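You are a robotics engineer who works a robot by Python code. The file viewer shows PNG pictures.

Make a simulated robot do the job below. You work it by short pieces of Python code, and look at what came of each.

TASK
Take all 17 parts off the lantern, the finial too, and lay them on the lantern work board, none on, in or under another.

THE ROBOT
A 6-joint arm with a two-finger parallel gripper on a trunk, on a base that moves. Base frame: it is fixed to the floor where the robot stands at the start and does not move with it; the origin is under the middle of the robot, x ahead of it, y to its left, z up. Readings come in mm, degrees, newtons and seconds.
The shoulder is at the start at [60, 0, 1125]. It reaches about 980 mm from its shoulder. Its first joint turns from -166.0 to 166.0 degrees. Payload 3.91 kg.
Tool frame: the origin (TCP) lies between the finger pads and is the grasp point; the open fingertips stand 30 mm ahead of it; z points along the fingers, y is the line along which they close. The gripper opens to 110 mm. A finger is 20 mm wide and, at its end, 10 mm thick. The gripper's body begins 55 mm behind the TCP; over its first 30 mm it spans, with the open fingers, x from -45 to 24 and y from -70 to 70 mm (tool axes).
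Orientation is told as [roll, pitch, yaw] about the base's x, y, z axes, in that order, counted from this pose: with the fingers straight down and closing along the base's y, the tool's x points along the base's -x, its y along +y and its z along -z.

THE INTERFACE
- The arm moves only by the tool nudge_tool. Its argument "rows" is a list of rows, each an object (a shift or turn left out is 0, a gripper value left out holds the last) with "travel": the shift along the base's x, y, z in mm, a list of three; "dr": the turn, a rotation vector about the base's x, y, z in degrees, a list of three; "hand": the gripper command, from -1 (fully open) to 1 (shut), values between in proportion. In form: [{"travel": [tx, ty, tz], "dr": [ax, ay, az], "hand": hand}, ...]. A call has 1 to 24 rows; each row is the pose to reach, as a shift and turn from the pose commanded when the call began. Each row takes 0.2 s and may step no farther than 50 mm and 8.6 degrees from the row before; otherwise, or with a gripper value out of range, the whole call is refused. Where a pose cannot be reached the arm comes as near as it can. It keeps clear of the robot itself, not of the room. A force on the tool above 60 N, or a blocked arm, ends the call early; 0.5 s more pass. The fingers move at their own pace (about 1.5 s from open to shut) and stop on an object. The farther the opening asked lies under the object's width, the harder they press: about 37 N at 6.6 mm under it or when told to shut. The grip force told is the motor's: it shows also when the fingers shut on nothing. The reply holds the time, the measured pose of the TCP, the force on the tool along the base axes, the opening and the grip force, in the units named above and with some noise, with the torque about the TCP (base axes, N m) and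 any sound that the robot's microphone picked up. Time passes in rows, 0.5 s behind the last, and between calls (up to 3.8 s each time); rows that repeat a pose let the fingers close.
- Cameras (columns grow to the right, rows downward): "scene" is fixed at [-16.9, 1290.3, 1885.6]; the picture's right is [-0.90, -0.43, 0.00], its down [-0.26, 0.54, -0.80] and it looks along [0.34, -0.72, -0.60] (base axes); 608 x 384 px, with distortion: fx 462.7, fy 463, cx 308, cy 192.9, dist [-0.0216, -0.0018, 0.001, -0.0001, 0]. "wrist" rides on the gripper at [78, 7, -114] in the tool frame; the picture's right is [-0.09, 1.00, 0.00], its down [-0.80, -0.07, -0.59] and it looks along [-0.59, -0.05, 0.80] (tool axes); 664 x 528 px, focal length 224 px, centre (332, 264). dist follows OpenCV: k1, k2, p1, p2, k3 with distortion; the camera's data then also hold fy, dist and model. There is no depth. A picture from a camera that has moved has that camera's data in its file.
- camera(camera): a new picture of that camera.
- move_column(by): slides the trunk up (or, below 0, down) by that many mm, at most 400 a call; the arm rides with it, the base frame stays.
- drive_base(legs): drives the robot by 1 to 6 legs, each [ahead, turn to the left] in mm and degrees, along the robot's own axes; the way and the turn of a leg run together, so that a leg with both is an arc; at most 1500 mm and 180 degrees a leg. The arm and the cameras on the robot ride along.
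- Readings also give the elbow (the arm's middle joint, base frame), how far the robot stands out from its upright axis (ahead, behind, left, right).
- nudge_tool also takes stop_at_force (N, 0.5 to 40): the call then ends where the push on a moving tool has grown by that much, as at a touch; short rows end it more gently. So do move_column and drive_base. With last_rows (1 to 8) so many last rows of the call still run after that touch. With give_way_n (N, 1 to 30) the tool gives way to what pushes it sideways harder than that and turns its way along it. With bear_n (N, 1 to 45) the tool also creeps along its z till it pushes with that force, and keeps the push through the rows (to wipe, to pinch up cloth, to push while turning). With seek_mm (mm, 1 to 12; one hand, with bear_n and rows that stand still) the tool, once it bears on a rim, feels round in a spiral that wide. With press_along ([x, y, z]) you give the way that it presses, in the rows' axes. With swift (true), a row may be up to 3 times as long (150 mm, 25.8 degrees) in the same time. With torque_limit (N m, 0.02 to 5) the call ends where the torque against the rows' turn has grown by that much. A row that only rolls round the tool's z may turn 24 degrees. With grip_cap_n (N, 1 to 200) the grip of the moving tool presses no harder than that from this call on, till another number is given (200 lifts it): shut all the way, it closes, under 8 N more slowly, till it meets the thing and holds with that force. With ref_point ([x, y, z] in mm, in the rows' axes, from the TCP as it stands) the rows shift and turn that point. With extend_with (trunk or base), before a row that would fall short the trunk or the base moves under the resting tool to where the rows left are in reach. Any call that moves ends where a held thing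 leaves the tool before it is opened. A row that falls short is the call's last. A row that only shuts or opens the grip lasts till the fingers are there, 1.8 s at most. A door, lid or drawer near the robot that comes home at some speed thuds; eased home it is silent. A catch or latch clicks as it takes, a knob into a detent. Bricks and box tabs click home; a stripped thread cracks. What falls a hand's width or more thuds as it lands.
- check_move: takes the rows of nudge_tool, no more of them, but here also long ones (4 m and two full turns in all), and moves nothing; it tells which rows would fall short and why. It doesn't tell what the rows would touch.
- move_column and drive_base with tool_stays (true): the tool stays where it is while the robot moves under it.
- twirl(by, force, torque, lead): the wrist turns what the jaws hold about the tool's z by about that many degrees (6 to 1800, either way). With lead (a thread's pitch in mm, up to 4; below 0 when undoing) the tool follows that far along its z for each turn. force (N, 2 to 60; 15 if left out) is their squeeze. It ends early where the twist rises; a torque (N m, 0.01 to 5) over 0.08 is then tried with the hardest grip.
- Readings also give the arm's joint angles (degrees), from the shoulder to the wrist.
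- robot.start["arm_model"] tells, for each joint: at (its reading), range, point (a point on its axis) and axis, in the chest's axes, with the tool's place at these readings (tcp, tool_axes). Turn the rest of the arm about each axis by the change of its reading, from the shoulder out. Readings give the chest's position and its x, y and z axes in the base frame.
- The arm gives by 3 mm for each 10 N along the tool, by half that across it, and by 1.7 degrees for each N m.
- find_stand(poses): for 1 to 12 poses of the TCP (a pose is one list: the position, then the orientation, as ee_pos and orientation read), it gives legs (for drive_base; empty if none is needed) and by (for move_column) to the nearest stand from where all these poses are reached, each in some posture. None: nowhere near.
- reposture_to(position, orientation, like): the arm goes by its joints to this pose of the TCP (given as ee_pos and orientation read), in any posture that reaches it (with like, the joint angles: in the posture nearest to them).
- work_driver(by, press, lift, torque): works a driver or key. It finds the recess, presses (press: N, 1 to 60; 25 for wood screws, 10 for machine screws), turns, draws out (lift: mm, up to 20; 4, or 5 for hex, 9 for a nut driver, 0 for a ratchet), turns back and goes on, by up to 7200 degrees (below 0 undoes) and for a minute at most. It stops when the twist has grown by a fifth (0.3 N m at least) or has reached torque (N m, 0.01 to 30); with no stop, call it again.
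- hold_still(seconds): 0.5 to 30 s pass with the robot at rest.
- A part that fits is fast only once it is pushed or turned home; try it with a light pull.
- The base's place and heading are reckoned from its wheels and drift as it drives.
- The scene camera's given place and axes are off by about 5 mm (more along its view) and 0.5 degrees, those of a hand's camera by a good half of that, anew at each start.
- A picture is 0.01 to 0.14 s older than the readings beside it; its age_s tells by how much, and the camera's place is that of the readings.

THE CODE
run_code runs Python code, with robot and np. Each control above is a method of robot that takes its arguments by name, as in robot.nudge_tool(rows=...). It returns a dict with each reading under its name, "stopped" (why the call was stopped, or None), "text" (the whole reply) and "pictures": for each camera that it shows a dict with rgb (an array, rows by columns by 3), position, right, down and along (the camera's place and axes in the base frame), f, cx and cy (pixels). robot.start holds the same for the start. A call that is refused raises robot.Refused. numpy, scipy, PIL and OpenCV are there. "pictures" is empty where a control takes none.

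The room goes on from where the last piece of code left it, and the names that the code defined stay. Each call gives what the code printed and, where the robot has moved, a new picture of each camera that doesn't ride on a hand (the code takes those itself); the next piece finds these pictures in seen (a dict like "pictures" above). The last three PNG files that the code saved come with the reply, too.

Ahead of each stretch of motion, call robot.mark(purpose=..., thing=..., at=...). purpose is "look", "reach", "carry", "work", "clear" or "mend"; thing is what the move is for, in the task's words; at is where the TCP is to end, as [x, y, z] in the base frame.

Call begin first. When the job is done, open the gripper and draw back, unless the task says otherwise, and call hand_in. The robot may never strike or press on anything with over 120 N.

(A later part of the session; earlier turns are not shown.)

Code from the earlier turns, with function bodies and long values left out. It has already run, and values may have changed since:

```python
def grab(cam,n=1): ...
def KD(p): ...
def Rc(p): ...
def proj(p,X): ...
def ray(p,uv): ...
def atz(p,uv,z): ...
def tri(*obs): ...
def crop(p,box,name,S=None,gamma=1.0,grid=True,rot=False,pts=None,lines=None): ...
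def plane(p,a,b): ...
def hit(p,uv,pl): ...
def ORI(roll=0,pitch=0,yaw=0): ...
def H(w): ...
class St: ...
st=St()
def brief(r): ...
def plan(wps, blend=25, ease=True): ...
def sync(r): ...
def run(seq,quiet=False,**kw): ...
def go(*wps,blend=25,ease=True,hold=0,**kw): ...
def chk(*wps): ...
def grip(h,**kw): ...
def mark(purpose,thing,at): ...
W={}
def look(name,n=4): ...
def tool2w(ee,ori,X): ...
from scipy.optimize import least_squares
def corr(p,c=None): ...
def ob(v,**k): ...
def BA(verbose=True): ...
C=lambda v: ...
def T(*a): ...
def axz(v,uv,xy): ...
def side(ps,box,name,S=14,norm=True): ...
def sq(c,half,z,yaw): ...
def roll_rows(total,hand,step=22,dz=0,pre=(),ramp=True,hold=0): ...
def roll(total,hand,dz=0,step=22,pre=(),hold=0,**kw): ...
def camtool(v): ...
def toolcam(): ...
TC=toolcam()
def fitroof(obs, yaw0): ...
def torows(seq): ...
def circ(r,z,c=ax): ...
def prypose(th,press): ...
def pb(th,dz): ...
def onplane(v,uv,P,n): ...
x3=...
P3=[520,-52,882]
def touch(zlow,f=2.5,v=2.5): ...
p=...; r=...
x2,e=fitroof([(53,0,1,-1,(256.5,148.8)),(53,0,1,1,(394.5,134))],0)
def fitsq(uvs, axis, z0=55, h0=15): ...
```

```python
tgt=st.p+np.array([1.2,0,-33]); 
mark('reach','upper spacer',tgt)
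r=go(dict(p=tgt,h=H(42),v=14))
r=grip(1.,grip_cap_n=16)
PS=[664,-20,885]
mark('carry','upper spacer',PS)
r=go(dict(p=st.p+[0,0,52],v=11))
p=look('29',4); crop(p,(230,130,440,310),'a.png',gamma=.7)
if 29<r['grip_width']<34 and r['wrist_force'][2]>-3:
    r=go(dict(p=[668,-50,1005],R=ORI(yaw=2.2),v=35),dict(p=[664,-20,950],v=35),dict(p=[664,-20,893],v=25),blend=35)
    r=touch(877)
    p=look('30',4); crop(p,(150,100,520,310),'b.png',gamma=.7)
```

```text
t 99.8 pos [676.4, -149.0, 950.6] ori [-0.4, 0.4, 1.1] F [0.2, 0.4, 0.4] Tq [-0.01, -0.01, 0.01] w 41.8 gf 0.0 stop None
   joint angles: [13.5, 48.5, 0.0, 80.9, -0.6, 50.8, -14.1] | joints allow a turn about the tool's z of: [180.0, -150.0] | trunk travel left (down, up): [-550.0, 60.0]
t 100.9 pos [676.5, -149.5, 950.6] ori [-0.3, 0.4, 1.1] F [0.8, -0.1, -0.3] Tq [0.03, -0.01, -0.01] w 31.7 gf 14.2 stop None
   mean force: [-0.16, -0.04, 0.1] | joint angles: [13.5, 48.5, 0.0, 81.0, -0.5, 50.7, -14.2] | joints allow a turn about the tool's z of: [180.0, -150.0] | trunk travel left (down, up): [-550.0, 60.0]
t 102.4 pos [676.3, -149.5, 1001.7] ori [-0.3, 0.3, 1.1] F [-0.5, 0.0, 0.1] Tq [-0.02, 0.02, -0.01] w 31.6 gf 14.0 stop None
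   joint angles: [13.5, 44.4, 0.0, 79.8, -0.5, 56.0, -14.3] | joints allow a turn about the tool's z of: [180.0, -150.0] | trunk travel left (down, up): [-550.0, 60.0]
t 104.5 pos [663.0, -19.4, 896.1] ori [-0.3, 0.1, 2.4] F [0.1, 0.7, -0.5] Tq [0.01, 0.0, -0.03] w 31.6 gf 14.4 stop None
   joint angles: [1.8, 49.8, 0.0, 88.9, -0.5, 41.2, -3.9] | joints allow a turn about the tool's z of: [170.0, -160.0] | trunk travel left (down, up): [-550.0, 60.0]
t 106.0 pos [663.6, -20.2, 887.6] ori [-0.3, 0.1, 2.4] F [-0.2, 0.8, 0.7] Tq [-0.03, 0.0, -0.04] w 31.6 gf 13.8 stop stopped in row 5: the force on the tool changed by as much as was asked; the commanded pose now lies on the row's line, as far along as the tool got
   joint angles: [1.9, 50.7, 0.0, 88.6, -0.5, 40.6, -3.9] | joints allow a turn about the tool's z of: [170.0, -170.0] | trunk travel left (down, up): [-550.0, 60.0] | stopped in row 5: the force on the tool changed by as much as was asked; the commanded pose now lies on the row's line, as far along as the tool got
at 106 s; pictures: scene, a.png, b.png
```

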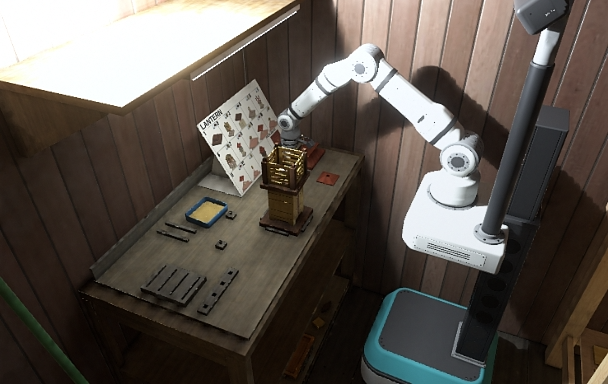

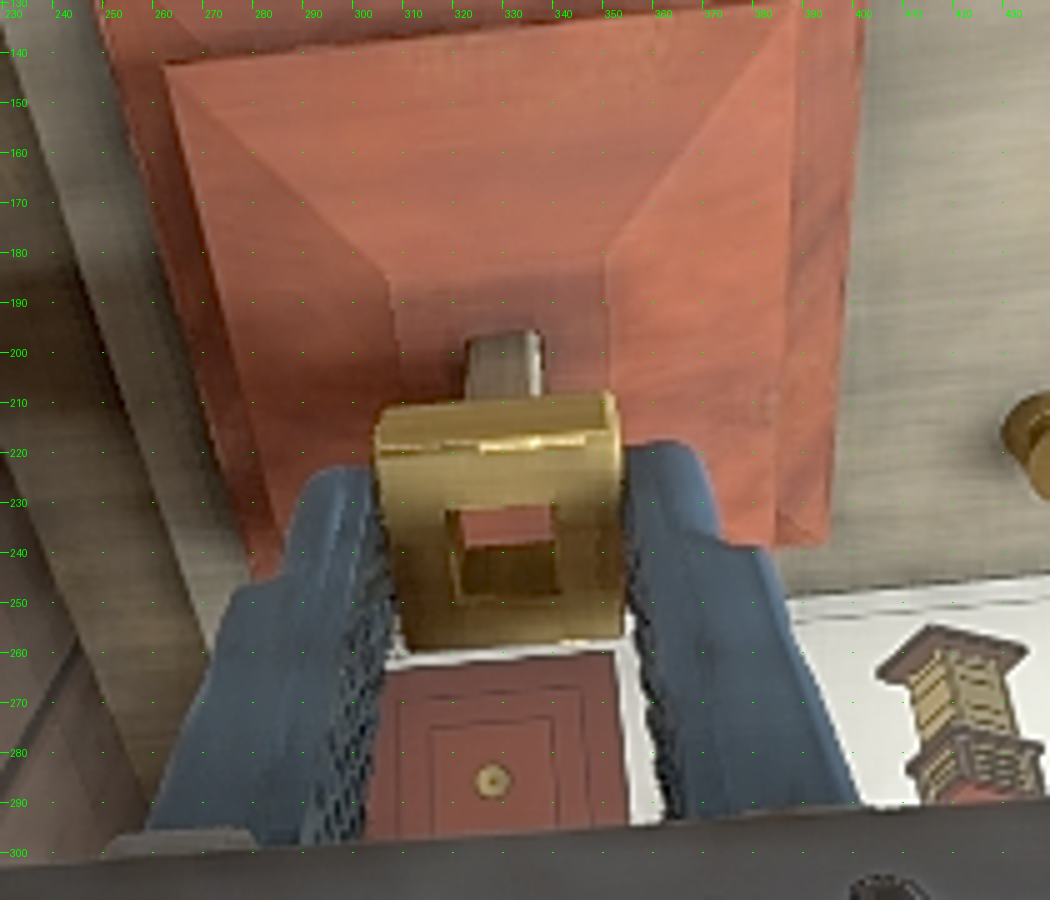

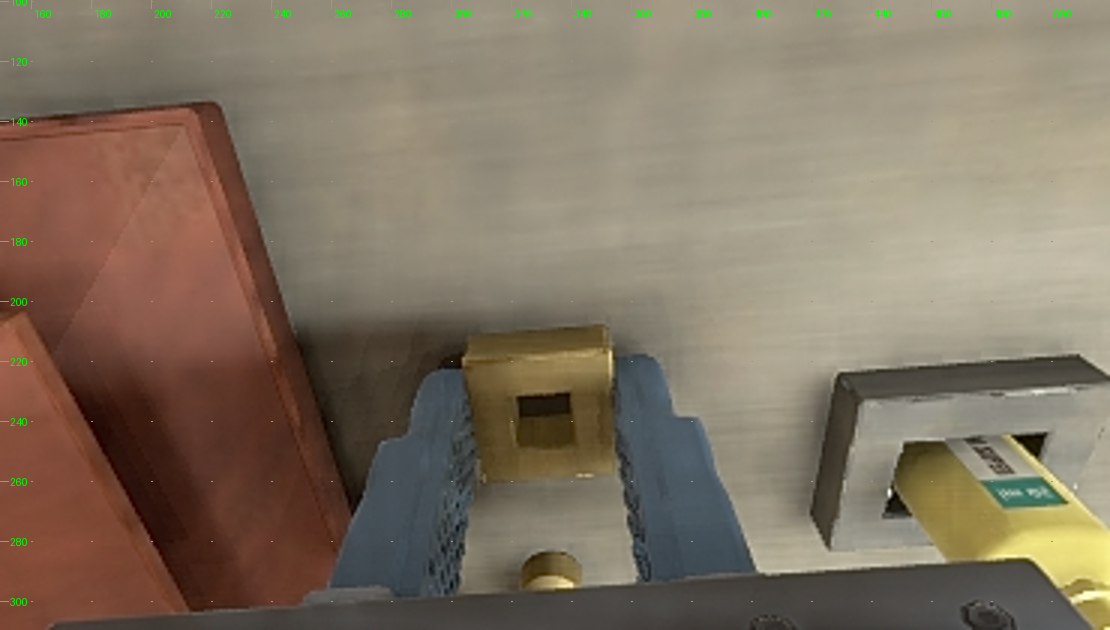

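```python
mark('clear','upper spacer',st.p+[0,0,50])
grip(H(44),quiet=True)
mark('reach','middle roof',[675.7,-149.3,945])
r=go(dict(p=st.p+[0,0,55],v=30),dict(p=[670,-65,1005],h=H(80),R=ORI(yaw=1.5),v=40),dict(p=[675.7,-149.3,1005],h=H(108),v=35),dict(p=[675.7,-149.3,945],h=-1,v=20),blend=25)
p=look('31',6); crop(p,(220,110,440,310),'a.png',gamma=.7)
```

```text
t 109.1 pos [675.1, -150.4, 944.9] ori [-0.3, -0.1, 1.7] F [0.1, -0.6, 0.1] Tq [0.02, -0.01, -0.03] w 107.9 gf 0.1 stop None
   joint angles: [13.5, 48.7, 0.0, 81.4, -0.5, 49.7, -14.9] | joints allow a turn about the tool's z of: [180.0, -150.0] | trunk travel left (down, up): [-550.0, 60.0]
at 109 s; pictures: scene, a.png
```

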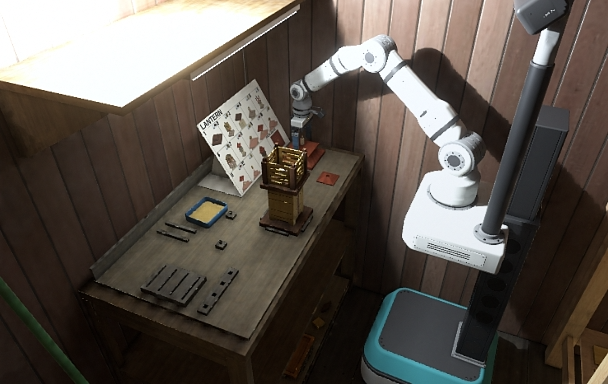

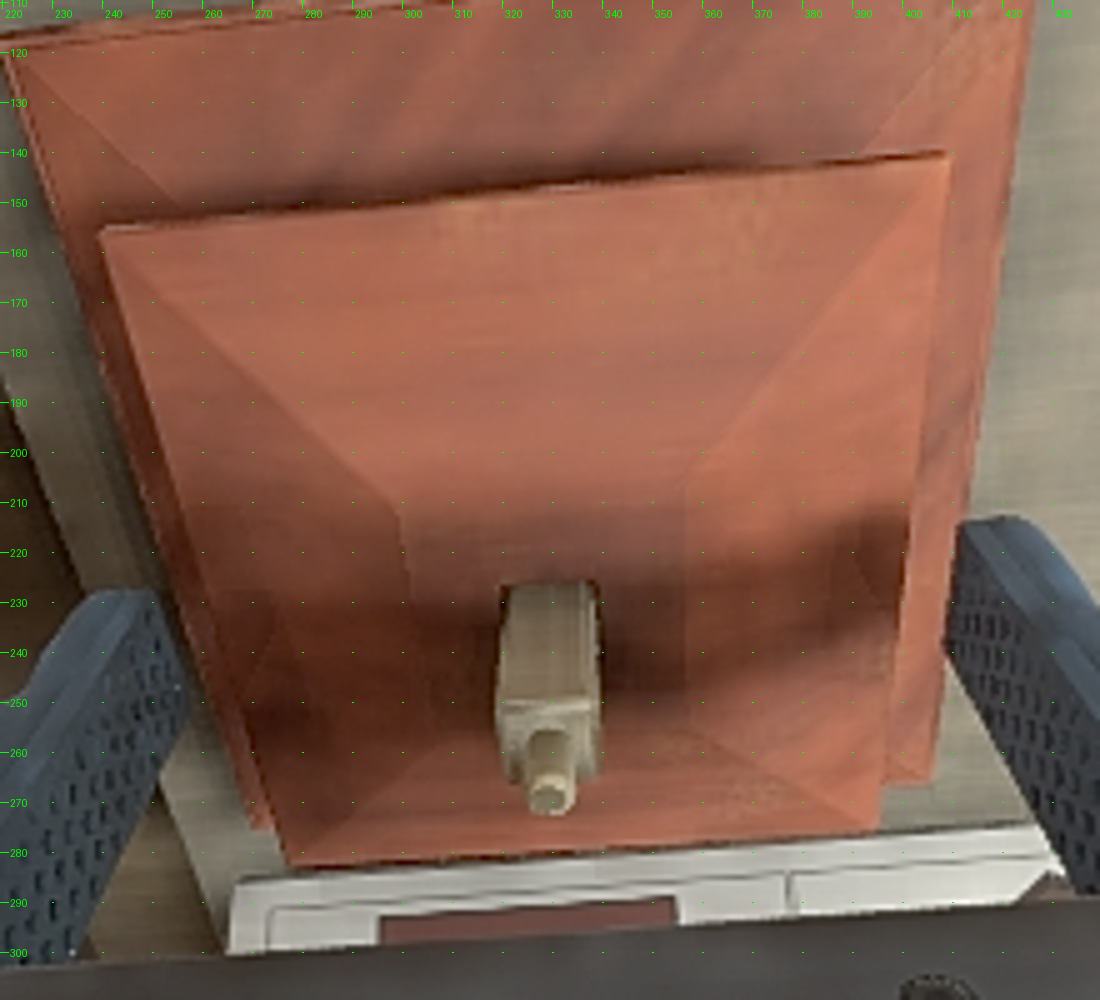

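```python
x2,e=fitroof([(53,0,1,-1,(239.3,155.8)),(53,0,1,1,(409.5,140.8)),(53,0,-1,1,(395,275)),(53,0,-1,-1,(277,282.8))],0); print(x2,e)
for uv in [(250,228),(411.5,214),(258,247),(408.5,239)]: print(atz(TC,uv,30).round(1))
r=robot.camera(camera='wrist'); print(r['text'])
```

```text
[-0.18467564  0.91288616 41.17589428  0.28107826] 0.2866499275287424
[  8.6 -55.3  30. ]
[ 9.4 57.4 30. ]
[ -7.4 -54.1  30. ]
[-10.2  57.7  30. ]
taken
at 109 s; pictures: none, as the robot has not moved
```

```python
tgt=st.p+[0,0,-16.8]
mark('reach','middle roof',tgt)
r=go(dict(p=tgt,h=-1,v=5),stop_at_force=3)
if not r['stopped']:
    p=look('32',4); crop(p,(220,110,440,310),'a.png',gamma=.7)
    r=grip(1.,grip_cap_n=20)
    P2=[532,-172,882]
    mark('carry','middle roof',P2)
    r=go(dict(p=st.p+[0,0,70],v=11),hold=1)
    p=look('33',4); crop(p,(220,110,440,310),'b.png',gamma=.7)
```

```text
t 110.5 pos [675.2, -149.5, 930.3] ori [-0.3, -0.1, 1.7] F [0.0, -0.2, 0.0] Tq [0.0, 0.0, -0.01] w 107.9 gf 0.1 stop None
   joint angles: [13.5, 50.2, 0.0, 81.5, -0.5, 48.2, -14.9] | joints allow a turn about the tool's z of: [180.0, -150.0] | trunk travel left (down, up): [-550.0, 60.0]
t 111.3 pos [674.8, -149.8, 930.1] ori [-0.3, -0.1, 1.7] F [-0.8, 0.3, 0.2] Tq [0.0, 0.04, -0.01] w 105.3 gf 17.0 stop None
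   mean force: [0.06, 0.38, 0.5] | joint angles: [13.6, 50.2, 0.0, 81.6, -0.5, 48.1, -15.0] | joints allow a turn about the tool's z of: [180.0, -150.0] | trunk travel left (down, up): [-550.0, 60.0]
t 113.3 pos [674.7, -149.2, 998.2] ori [-0.3, -0.1, 1.7] F [-1.3, -0.5, -0.4] Tq [-0.01, -0.05, 0.02] w 105.3 gf 17.0 stop None
   joint angles: [13.5, 44.4, 0.0, 80.4, -0.4, 55.1, -15.0] | joints allow a turn about the tool's z of: [180.0, -150.0] | trunk travel left (down, up): [-550.0, 60.0]
at 113 s; pictures: scene, a.png, b.png
```

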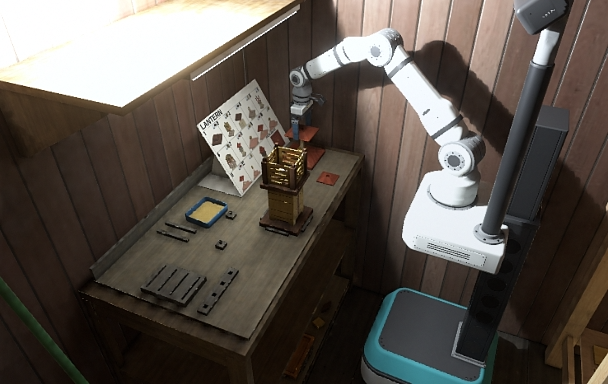

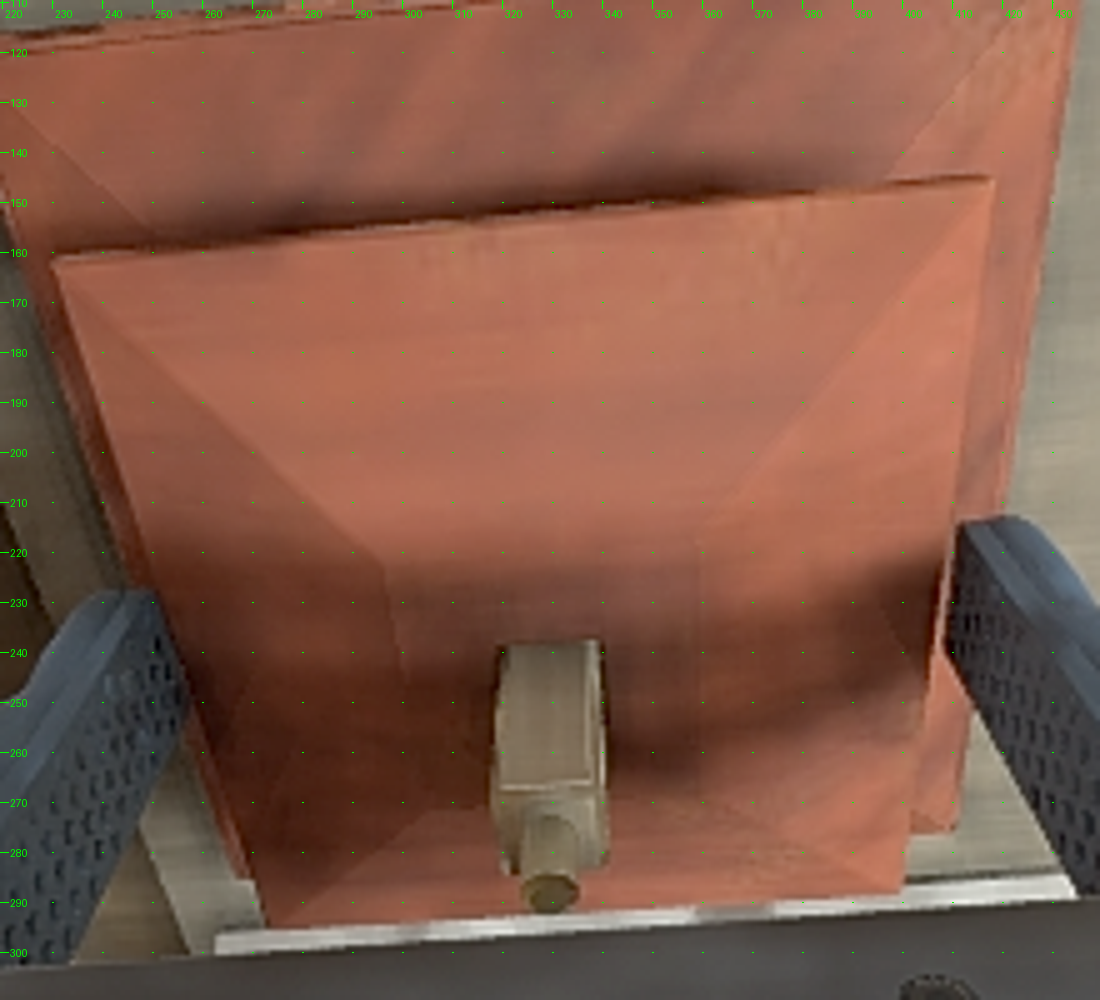

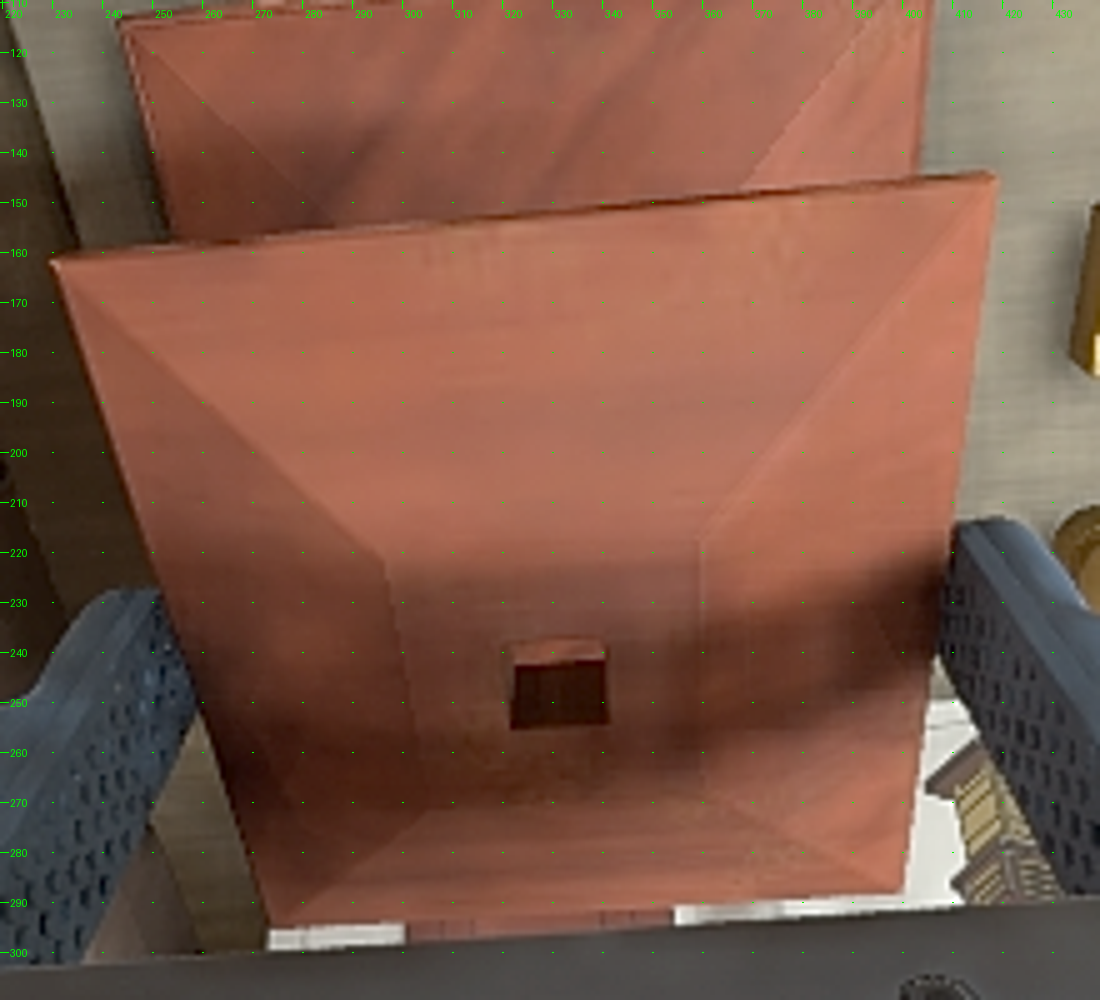

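```python
r=go(dict(p=[560,-168,998],R=ORI(yaw=2.0),v=35),dict(p=[531,-173,950],v=30),dict(p=[531,-173,891],v=25),blend=25)
r=touch(875)
p=look('34',4); crop(p,(130,60,560,310),'a.png',gamma=.7)
if r['stopped'] and r['ee_pos'][2]<887:
    mark('clear','middle roof',st.p+[0,0,40])
    r=grip(-1.)
    mark('reach','lower spacer',[675.5,-149.3,960])
    r=go(dict(p=st.p+[0,0,18],v=10),dict(p=st.p+[0,0,55],v=30),dict(p=[575,-163,1005],h=H(75),R=ORI(yaw=1.3),v=45),dict(p=[675.7,-149.3,1005],h=H(52),v=40),dict(p=[675.7,-149.3,945],v=22),blend=28)
    p=look('35',6); crop(p,(230,130,440,310),'b.png',gamma=.7)
```

```text
t 115.7 pos [530.8, -172.1, 889.9] ori [-0.6, 0.2, 2.3] F [-0.7, -0.1, -0.8] Tq [-0.02, -0.02, -0.01] w 105.3 gf 17.4 stop None
   joint angles: [19.9, 41.0, 0.0, 110.5, -1.3, 28.5, -21.0] | joints allow a turn about the tool's z of: [190.0, -150.0] | trunk travel left (down, up): [-550.0, 60.0]
t 117.2 pos [529.3, -173.4, 885.3] ori [-0.6, 0.2, 2.3] F [-0.2, -0.1, -1.0] Tq [0.04, 0.01, 0.03] w 105.3 gf 16.9 stop stopped in row 5: the force on the tool changed by as much as was asked; the commanded pose now lies on the row's line, as far along as the tool got
   joint angles: [19.9, 41.7, 0.0, 110.4, -1.3, 28.0, -21.1] | joints allow a turn about the tool's z of: [190.0, -150.0] | trunk travel left (down, up): [-550.0, 60.0] | stopped in row 5: the force on the tool changed by as much as was asked; the commanded pose now lies on the row's line, as far along as the tool got
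t 117.7 pos [529.5, -173.4, 885.0] ori [-0.6, 0.2, 2.3] F [0.3, 0.2, 0.1] Tq [-0.01, -0.01, -0.03] w 109.8 gf 0.0 stop None
   mean force: [0.07, -0.21, -0.52] | joint angles: [19.9, 41.7, 0.0, 110.3, -1.3, 28.0, -21.1] | joints allow a turn about the tool's z of: [190.0, -150.0] | trunk travel left (down, up): [-550.0, 60.0]
t 120.4 pos [677.2, -150.0, 944.7] ori [-0.1, 0.0, 1.5] F [-0.3, 0.2, 0.1] Tq [-0.02, 0.0, 0.01] w 64.2 gf 0.1 stop None
   joint angles: [13.6, 49.0, 0.0, 81.1, -0.1, 49.8, -14.9] | joints allow a turn about the tool's z of: [180.0, -150.0] | trunk travel left (down, up): [-550.0, 60.0]
at 121 s; pictures: scene, a.png, b.png
```

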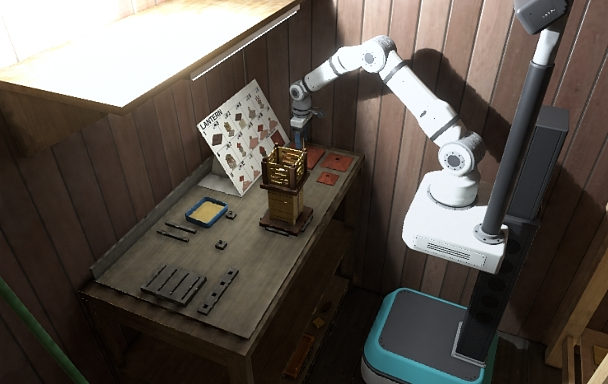

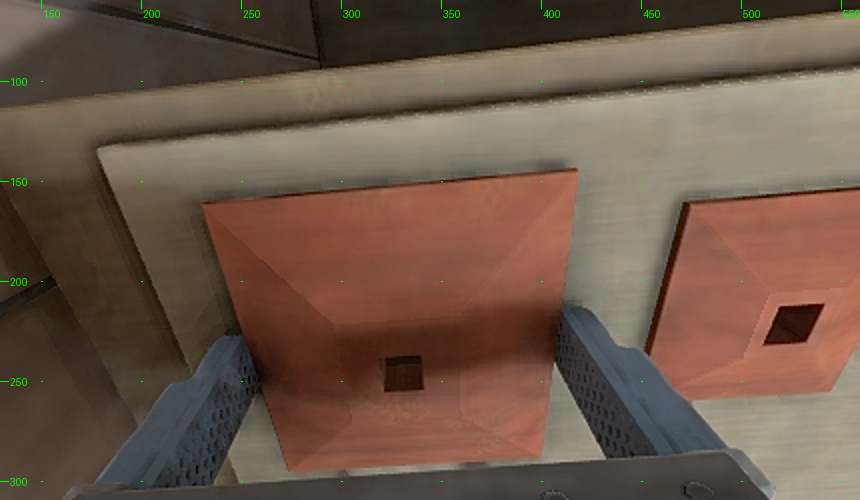

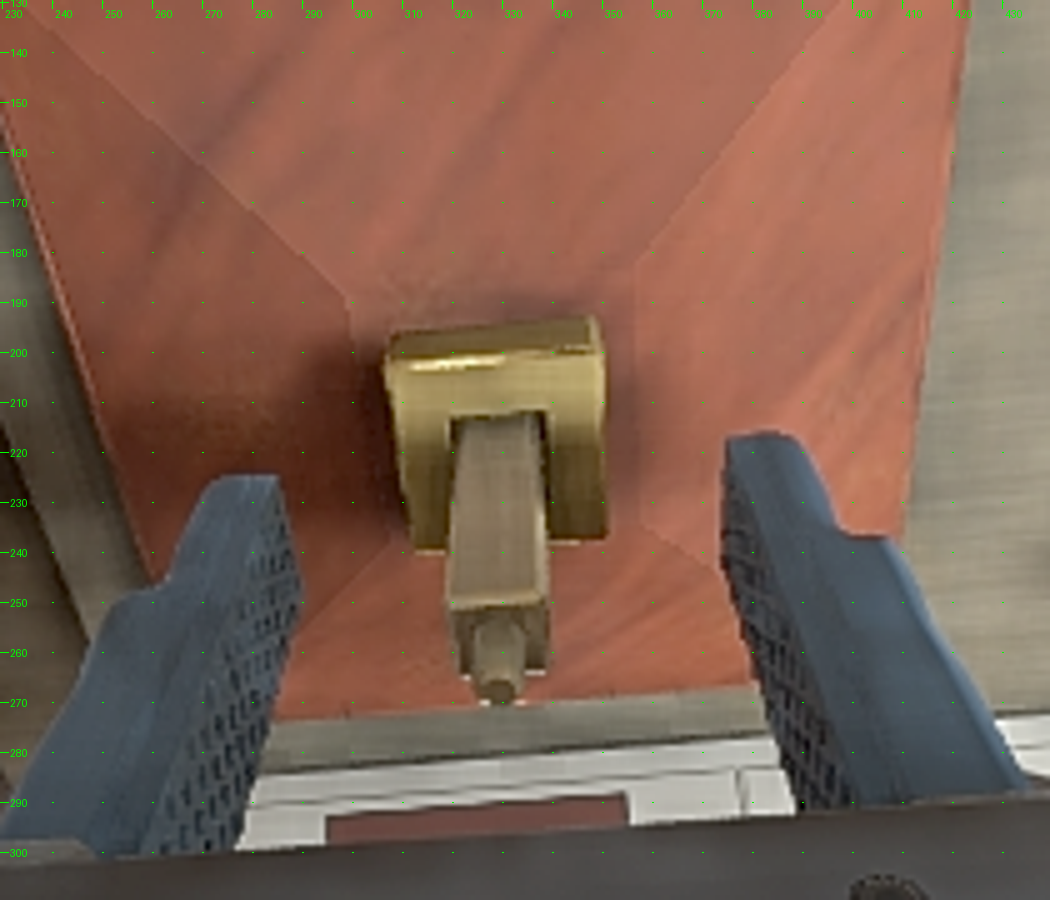

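```python
for axx in (0.3,1.3):
    axis=(axx,0.9)
    print('top',fitsq({(1,-1):(306.7,202.5),(1,1):(350.3,199),(-1,1):(351,237.3),(-1,-1):(312,239.7)},axis))
    print('bottom',fitsq({(1,-1):(307.5,196.3),(1,1):(348.5,192.5)},axis))
    print('flat',fitsq({(1,-1):(298.7,189),(1,1):(356.3,183.5),(-1,1):(357.5,234.5)},axis))
    print('masttop',fitsq({(1,-1):(319,250.5),(1,1):(338.5,249),(-1,1):(339,263.3),(-1,-1):(321,264.5)},axis,z0=0))
crop(W['35'],(200,70,460,310),'a.png',gamma=.7)
```

```text
top (array([16.19, 48.98,  0.76,  0.76]), np.float64(0.27))
bottom (array([16.3 , 62.34, -0.42,  0.62]), np.float64(0.0))
flat (array([22.45, 63.19, -0.39,  0.74]), np.float64(0.13))
masttop (array([ 5.51, -1.2 ,  0.72,  0.6 ]), np.float64(0.56))
top (array([15.98, 46.87,  0.76,  0.86]), np.float64(0.27))
bottom (array([16.09, 60.06, -0.42,  0.72]), np.float64(0.0))
flat (array([22.16, 60.9 , -0.39,  0.84]), np.float64(0.13))
masttop (array([ 5.43, -2.66,  0.72,  0.71]), np.float64(0.56))
at 121 s; pictures: a.png
```

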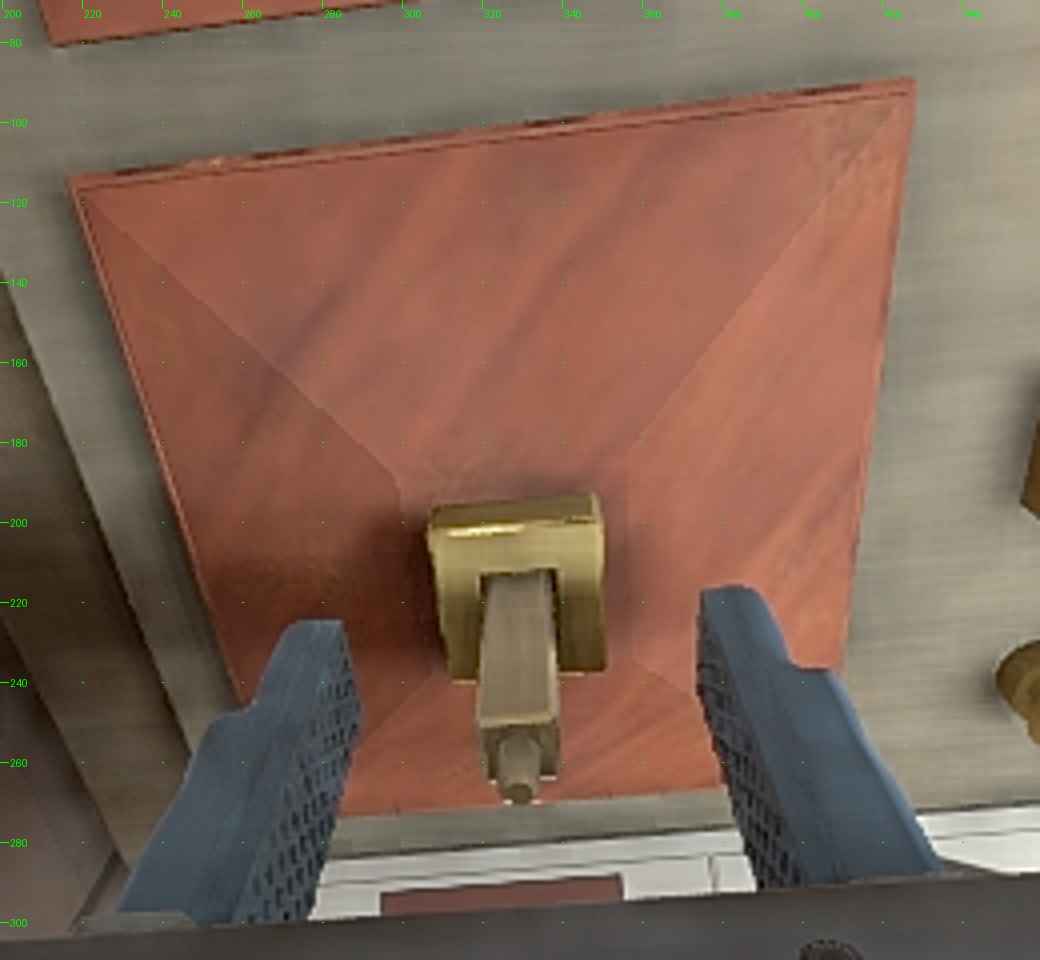

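```python
tgt=st.p+np.array([-0.7,-0.3,-27]); 
mark('reach','lower spacer',tgt)
r=go(dict(p=tgt,h=H(42),v=12))
r=grip(1.,grip_cap_n=16)
PS=[608,-20,886]
mark('carry','lower spacer',PS)
r=go(dict(p=st.p+[0,0,85],v=13))
p=look('36',4); crop(p,(200,70,460,310),'a.png',gamma=.7)
if 29<r['grip_width']<34 and r['wrist_force'][2]>-2.5:
    r=go(dict(p=[622,-50,1005],R=ORI(yaw=2.2),v=35),dict(p=[608,-20,950],v=35),dict(p=[608,-20,894],v=25),blend=35)
    r=touch(877)
    p=look('37',4); crop(p,(100,0,664,310),'b.png',gamma=.7)
S=grab('scene',8); crop(S,(245,130,325,240),'c.png',gamma=.6)
```

```text
t 122.6 pos [676.6, -149.7, 916.6] ori [-0.1, 0.1, 1.5] F [0.4, -0.4, -0.6] Tq [0.0, -0.03, 0.0] w 42.6 gf 0.2 stop None
   joint angles: [13.6, 51.4, 0.0, 81.1, -0.2, 47.5, -14.9] | joints allow a turn about the tool's z of: [180.0, -150.0] | trunk travel left (down, up): [-550.0, 60.0]
t 123.8 pos [675.7, -149.2, 917.3] ori [-0.2, 0.2, 1.5] F [1.2, -0.2, 0.3] Tq [0.01, -0.01, -0.05] w 32.1 gf 14.3 stop None
   mean force: [-0.25, 0.03, -0.17] | joint angles: [13.5, 51.4, 0.0, 81.1, -0.3, 47.6, -14.9] | joints allow a turn about the tool's z of: [180.0, -150.0] | trunk travel left (down, up): [-550.0, 60.0]
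t 125.8 pos [675.8, -149.5, 1002.2] ori [-0.2, 0.1, 1.5] F [0.0, -0.5, -0.5] Tq [0.01, 0.0, -0.04] w 32.1 gf 14.3 stop None
   joint angles: [13.6, 44.4, 0.0, 79.8, -0.2, 55.9, -14.9] | joints allow a turn about the tool's z of: [180.0, -150.0] | trunk travel left (down, up): [-550.0, 60.0]
t 128.1 pos [609.1, -19.6, 892.4] ori [-0.4, 0.1, 2.3] F [0.1, 1.1, -0.5] Tq [-0.01, -0.01, 0.01] w 32.1 gf 14.3 stop None
   joint angles: [1.9, 44.9, 0.0, 100.7, -0.6, 34.4, -3.8] | joints allow a turn about the tool's z of: [170.0, -170.0] | trunk travel left (down, up): [-550.0, 60.0]
t 129.5 pos [609.5, -19.7, 886.2] ori [-0.4, 0.1, 2.3] F [0.0, -0.8, 1.0] Tq [0.02, 0.01, 0.04] w 32.1 gf 13.9 stop stopped in row 4: the force on the tool changed by as much as was asked; the commanded pose now lies on the row's line, as far along as the tool got
   joint angles: [1.9, 45.5, 0.0, 100.6, -0.6, 33.8, -3.8] | joints allow a turn about the tool's z of: [170.0, -170.0] | trunk travel left (down, up): [-550.0, 60.0] | stopped in row 4: the force on the tool changed by as much as was asked; the commanded pose now lies on the row's line, as far along as the tool got
at 129 s; pictures: scene, a.png, b.png, c.png
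```

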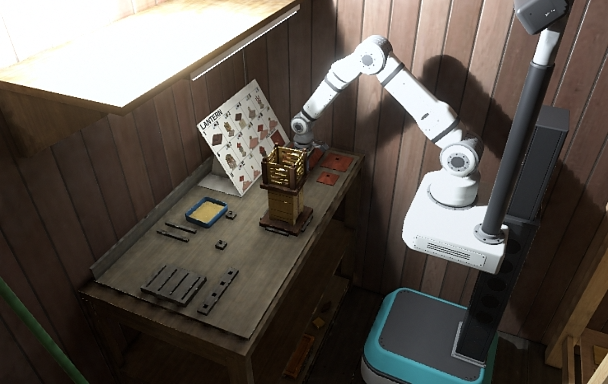

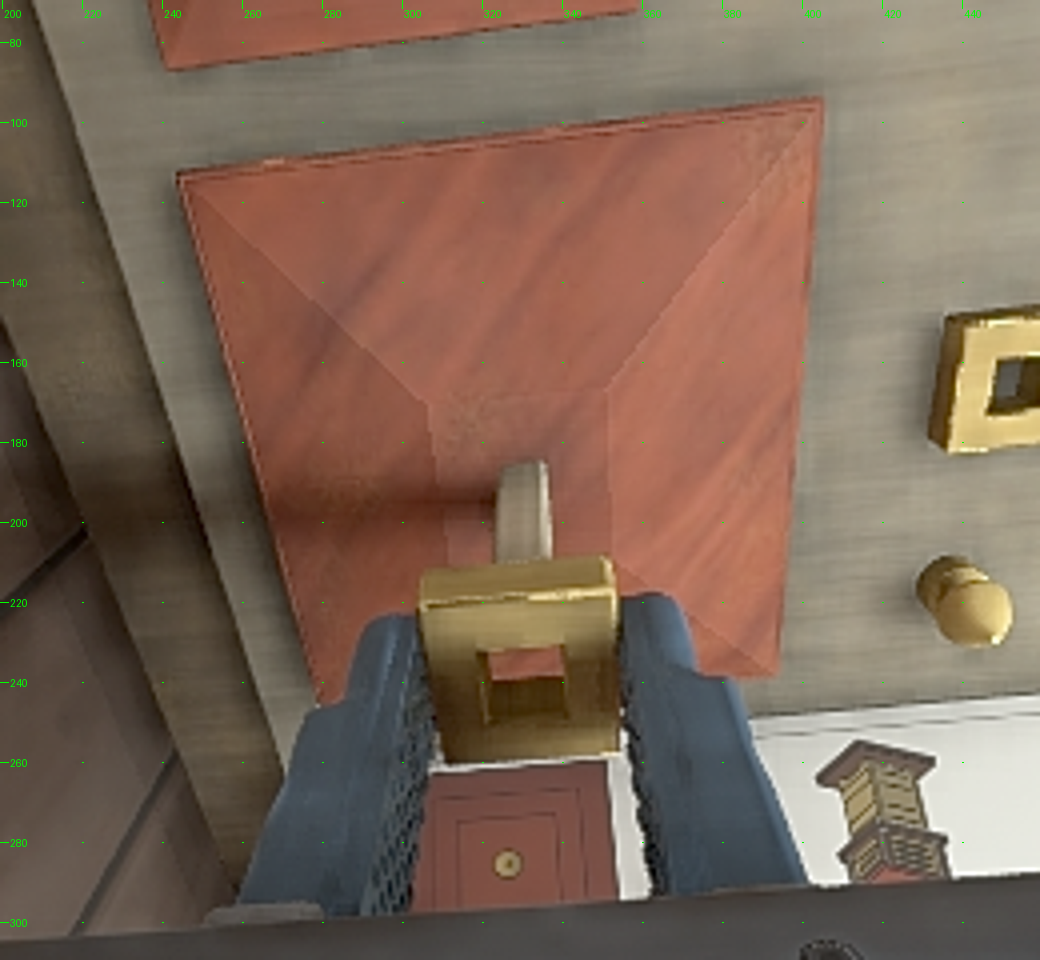

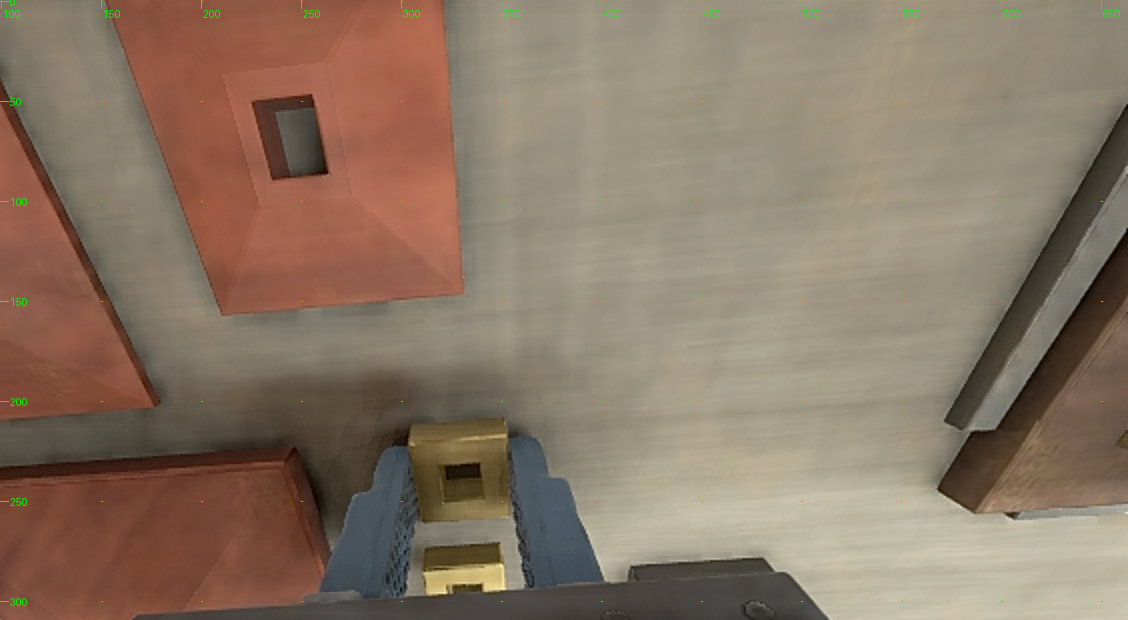

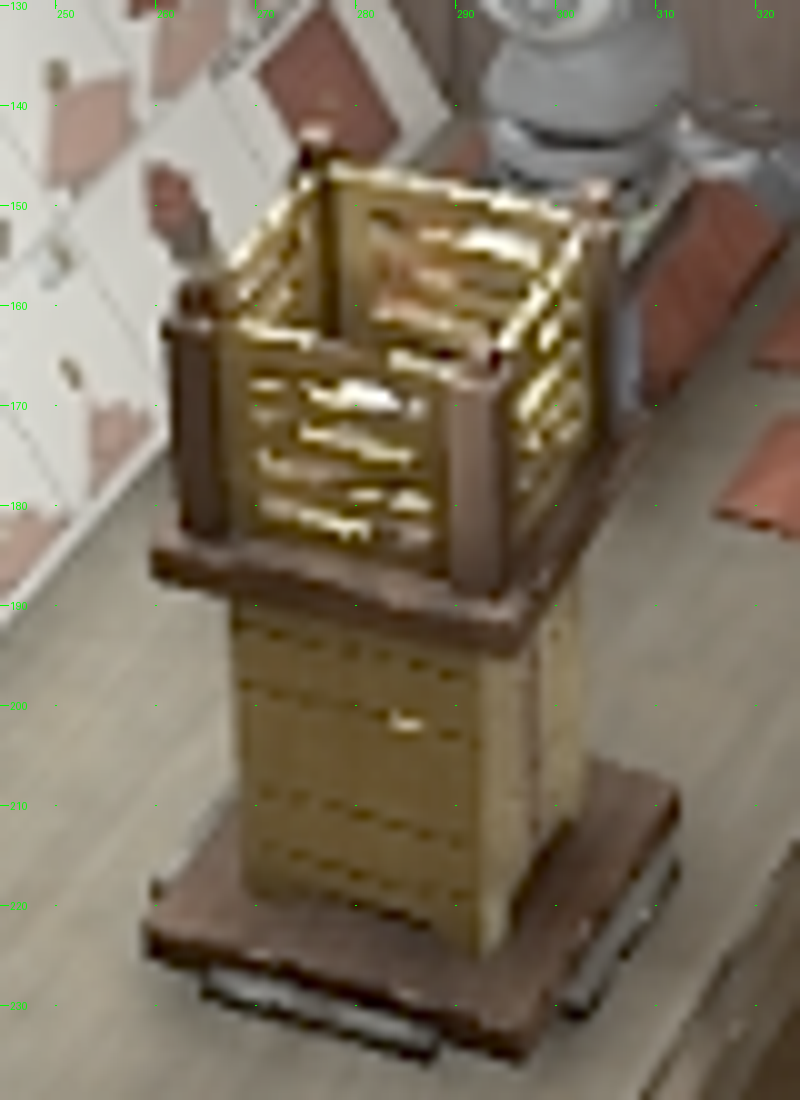

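```python
W['S2']=S; cs=C('S2')
for z in (1028,1032): print('deck',z,[atz(cs,uv,z).round(1).tolist() for uv in [(259.3,184.3),(295.5,191.8),(309,171.5)]])
for z in (1116,): print('tenon',z,[atz(cs,uv,z).round(1).tolist() for uv in [(264,157.3),(293.3,163.3),(304,148.3),(276,142.7)]])
for z in (1104,): print('panel',z,[atz(cs,uv,z).round(1).tolist() for uv in [(268,162),(289,166.3),(295,163),(302,152.5),(278,146.3),(301,151),(267.5,156.5),(274.5,147.5)]])
print('base',[atz(cs,uv,872).round(1).tolist() for uv in [(258.8,221.5),(296.5,231.8),(312.3,209)]])
print('ped',[atz(cs,uv,872).round(1).tolist() for uv in [(268.7,218.5),(293,225),(302.5,211)]])
```

```text
deck 1028 [[608.5, 293.8, 1028.0], [489.1, 280.1, 1028.0], [497.6, 163.6, 1028.0]]
deck 1032 [[605.5, 298.5, 1032.0], [486.7, 284.8, 1032.0], [495.2, 168.8, 1032.0]]
tenon 1116 [[600.4, 269.0, 1116.0], [505.2, 260.1, 1116.0], [512.5, 170.0, 1116.0], [607.7, 178.0, 1116.0]]
panel 1104 [[586.1, 270.8, 1104.0], [517.8, 264.1, 1104.0], [509.4, 240.4, 1104.0], [515.8, 177.7, 1104.0], [601.2, 177.5, 1104.0], [522.4, 171.2, 1104.0], [602.4, 244.5, 1104.0], [607.9, 188.7, 1104.0]]
base [[619.6, 296.0, 872.0], [483.5, 288.0, 872.0], [485.6, 159.9, 872.0]]
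ped [[597.2, 268.4, 872.0], [508.7, 263.0, 872.0], [511.5, 184.2, 872.0]]
at 129 s; pictures: none, as the robot has not moved
```

```python
mark('clear','lower spacer',st.p+[0,0,50])
grip(H(44),quiet=True,grip_cap_n=200)
tg=[559,175,1175]
mark('reach','right panel',tg)
r=go(dict(p=st.p+[0,0,70],v=35),dict(p=[580,50,1180],h=H(36),R=ORI(yaw=4),v=48),dict(p=[559,175,1200],h=H(30),v=40),dict(p=tg,v=20),blend=45)
p=look('38',8); crop(p,(250,90,480,310),'a.png',gamma=.8); crop(p,(0,0,664,330),'b.png',S=2)
```

```text
t 133.0 pos [558.7, 174.6, 1176.4] ori [-0.3, 0.3, 3.9] F [-0.7, 0.2, 0.3] Tq [-0.01, 0.02, 0.0] w 30.9 gf 0.0 stop None
   joint angles: [-19.4, 20.2, 0.0, 92.3, -0.2, 67.9, 15.5] | joints allow a turn about the tool's z of: [150.0, -180.0] | trunk travel left (down, up): [-550.0, 60.0]
at 133 s; pictures: scene, a.png, b.png
```

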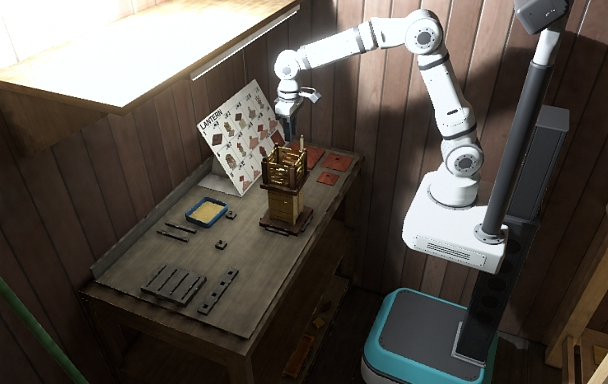

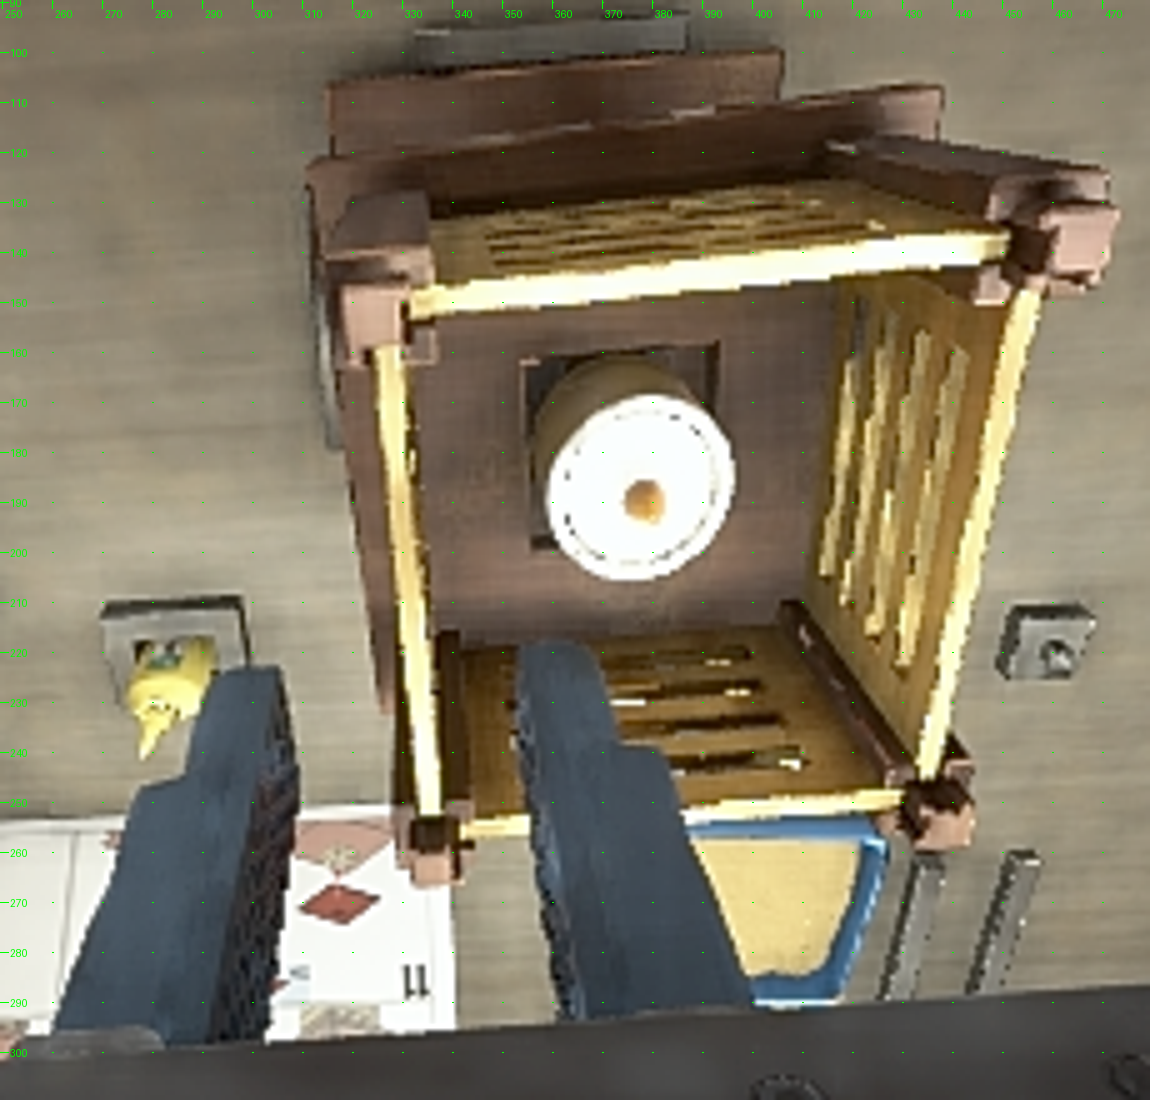

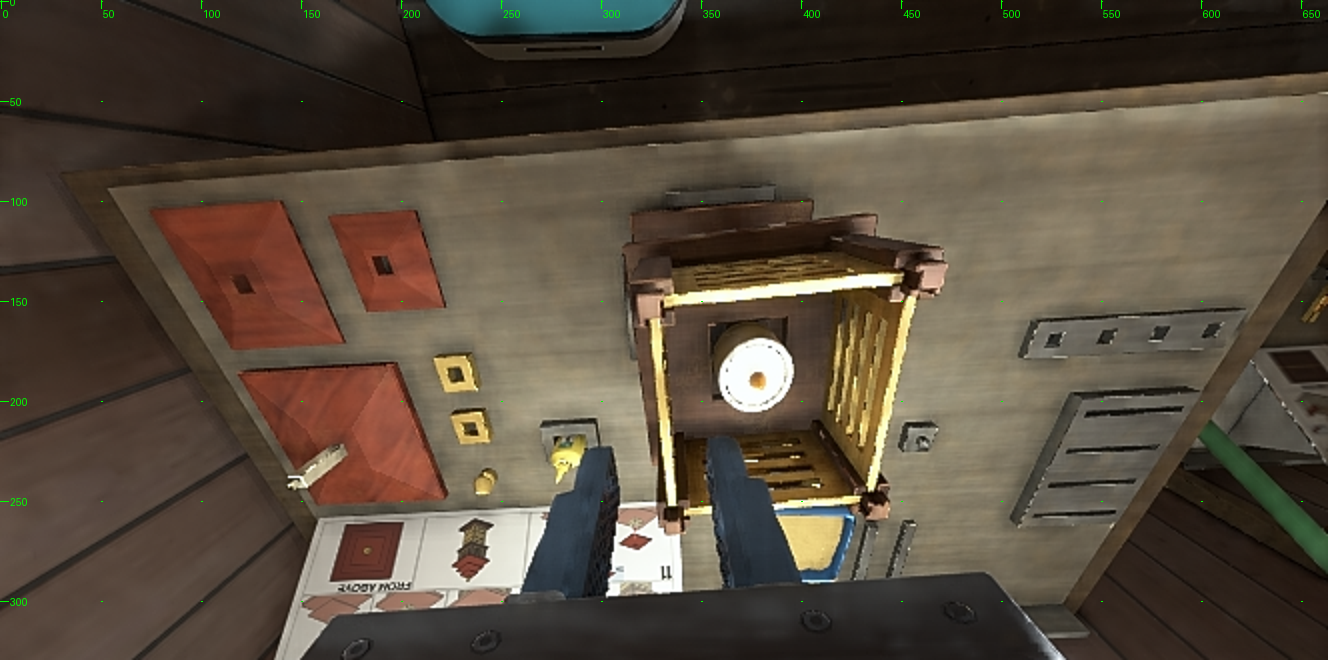

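```python
print('tenons')
tn={}
tn['nr']=T('S2',(304,148.3),'38',(324,152.5))
tn['nl']=T('S2',(293.3,163.3),'38',(465.5,137.3))
tn['fl']=T('S2',(264,157.3),'38',(438.5,255.3))
tn['fr']=T('S2',(276,142.7),'38',(336.7,262.7))
print('deck'); T('S2',(295.5,191.8),'38',(438,107)); T('S2',(309,171.5),'38',(311,121.5))
c=C('38')
for z in (1103,1106):
    print(z)
    for n,(a,b) in dict(right=((326.8,159.5),(335.3,252)),near=((332,150),(450,138)),left=((455,147),(435.5,245)),far=((342,255.5),(430,249.5))).items():
        A_,B_=atz(c,a,z),atz(c,b,z); d=B_-A_; print(n,A_.round(1),B_.round(1),((A_+B_)/2).round(1),np.degrees(np.arctan2(d[1],d[0])).round(1))
print('thick',atz(c,(324.2,162),1104).round(1),atz(c,(330,162),1104).round(1))
for z in (1045,1050,1055): print('candle',atz(c,(377.5,187),z).round(1),np.linalg.norm(atz(c,(359,188.5),z)-atz(c,(396.3,185.5),z)))
print('recess',[atz(c,uv,1030).round(1).tolist() for uv in [(353.5,162),(393.3,158),(356,199.3)]])
crop(c,(300,100,480,280),'a.png',gamma=1.2)
```

```text
tenons
[ 510.6  171.3 1117. ] [[0.4, 0.1], [0.6, 1.8]]
[ 502.1  264.7 1119.5] [[0.2, 0.1], [0.1, 1.1]]
[ 597.3  272.6 1118.2] [[0.3, 0.2], [0.1, 1.1]]
[ 605.9  179.4 1116.3] [[0.3, 0.2], [0.1, 1.2]]
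deck
[ 488.6  278.2 1026.5] [[0.4, 0.1], [0.2, 1.6]]
[ 499.   156.  1022.7] [[0.6, 0.0], [0.9, 2.0]]
1103
right [ 516.7  172.3 1103. ] [ 601.1  178.1 1103. ] [ 558.9  175.2 1103. ] 3.9
near [ 510.2  176.4 1103. ] [ 503.8  261.9 1103. ] [ 507.   219.2 1103. ] 94.3
left [ 509.7  267.3 1103. ] [ 594.4  274.6 1103. ] [ 552.   270.9 1103. ] 4.9
far [ 605.3  184.7 1103. ] [ 599.5  270.5 1103. ] [ 602.4  227.6 1103. ] 93.9
1106
right [ 516.1  172.4 1106. ] [ 599.1  178.1 1106. ] [ 557.6  175.3 1106. ] 3.9
near [ 509.7  176.4 1106. ] [ 503.4  260.5 1106. ] [ 506.6  218.5 1106. ] 94.3
left [ 509.2  265.9 1106. ] [ 592.5  273.  1106. ] [ 550.9  269.4 1106. ] 4.9
far [ 603.3  184.6 1106. ] [ 597.5  269.  1106. ] [ 600.4  226.8 1106. ] 93.9
thick [ 518.2  170.3 1104. ] [ 518.3  174.7 1104. ]
candle [ 556.4  224.2 1045. ] 39.76415474155013
candle [ 554.8  223.3 1050. ] 38.945647422931025
candle [ 553.2  222.3 1055. ] 38.12714010431195
recess [[534.2, 198.7, 1030.0], [530.9, 240.7, 1030.0], [575.1, 203.3, 1030.0]]
at 133 s; pictures: a.png
```

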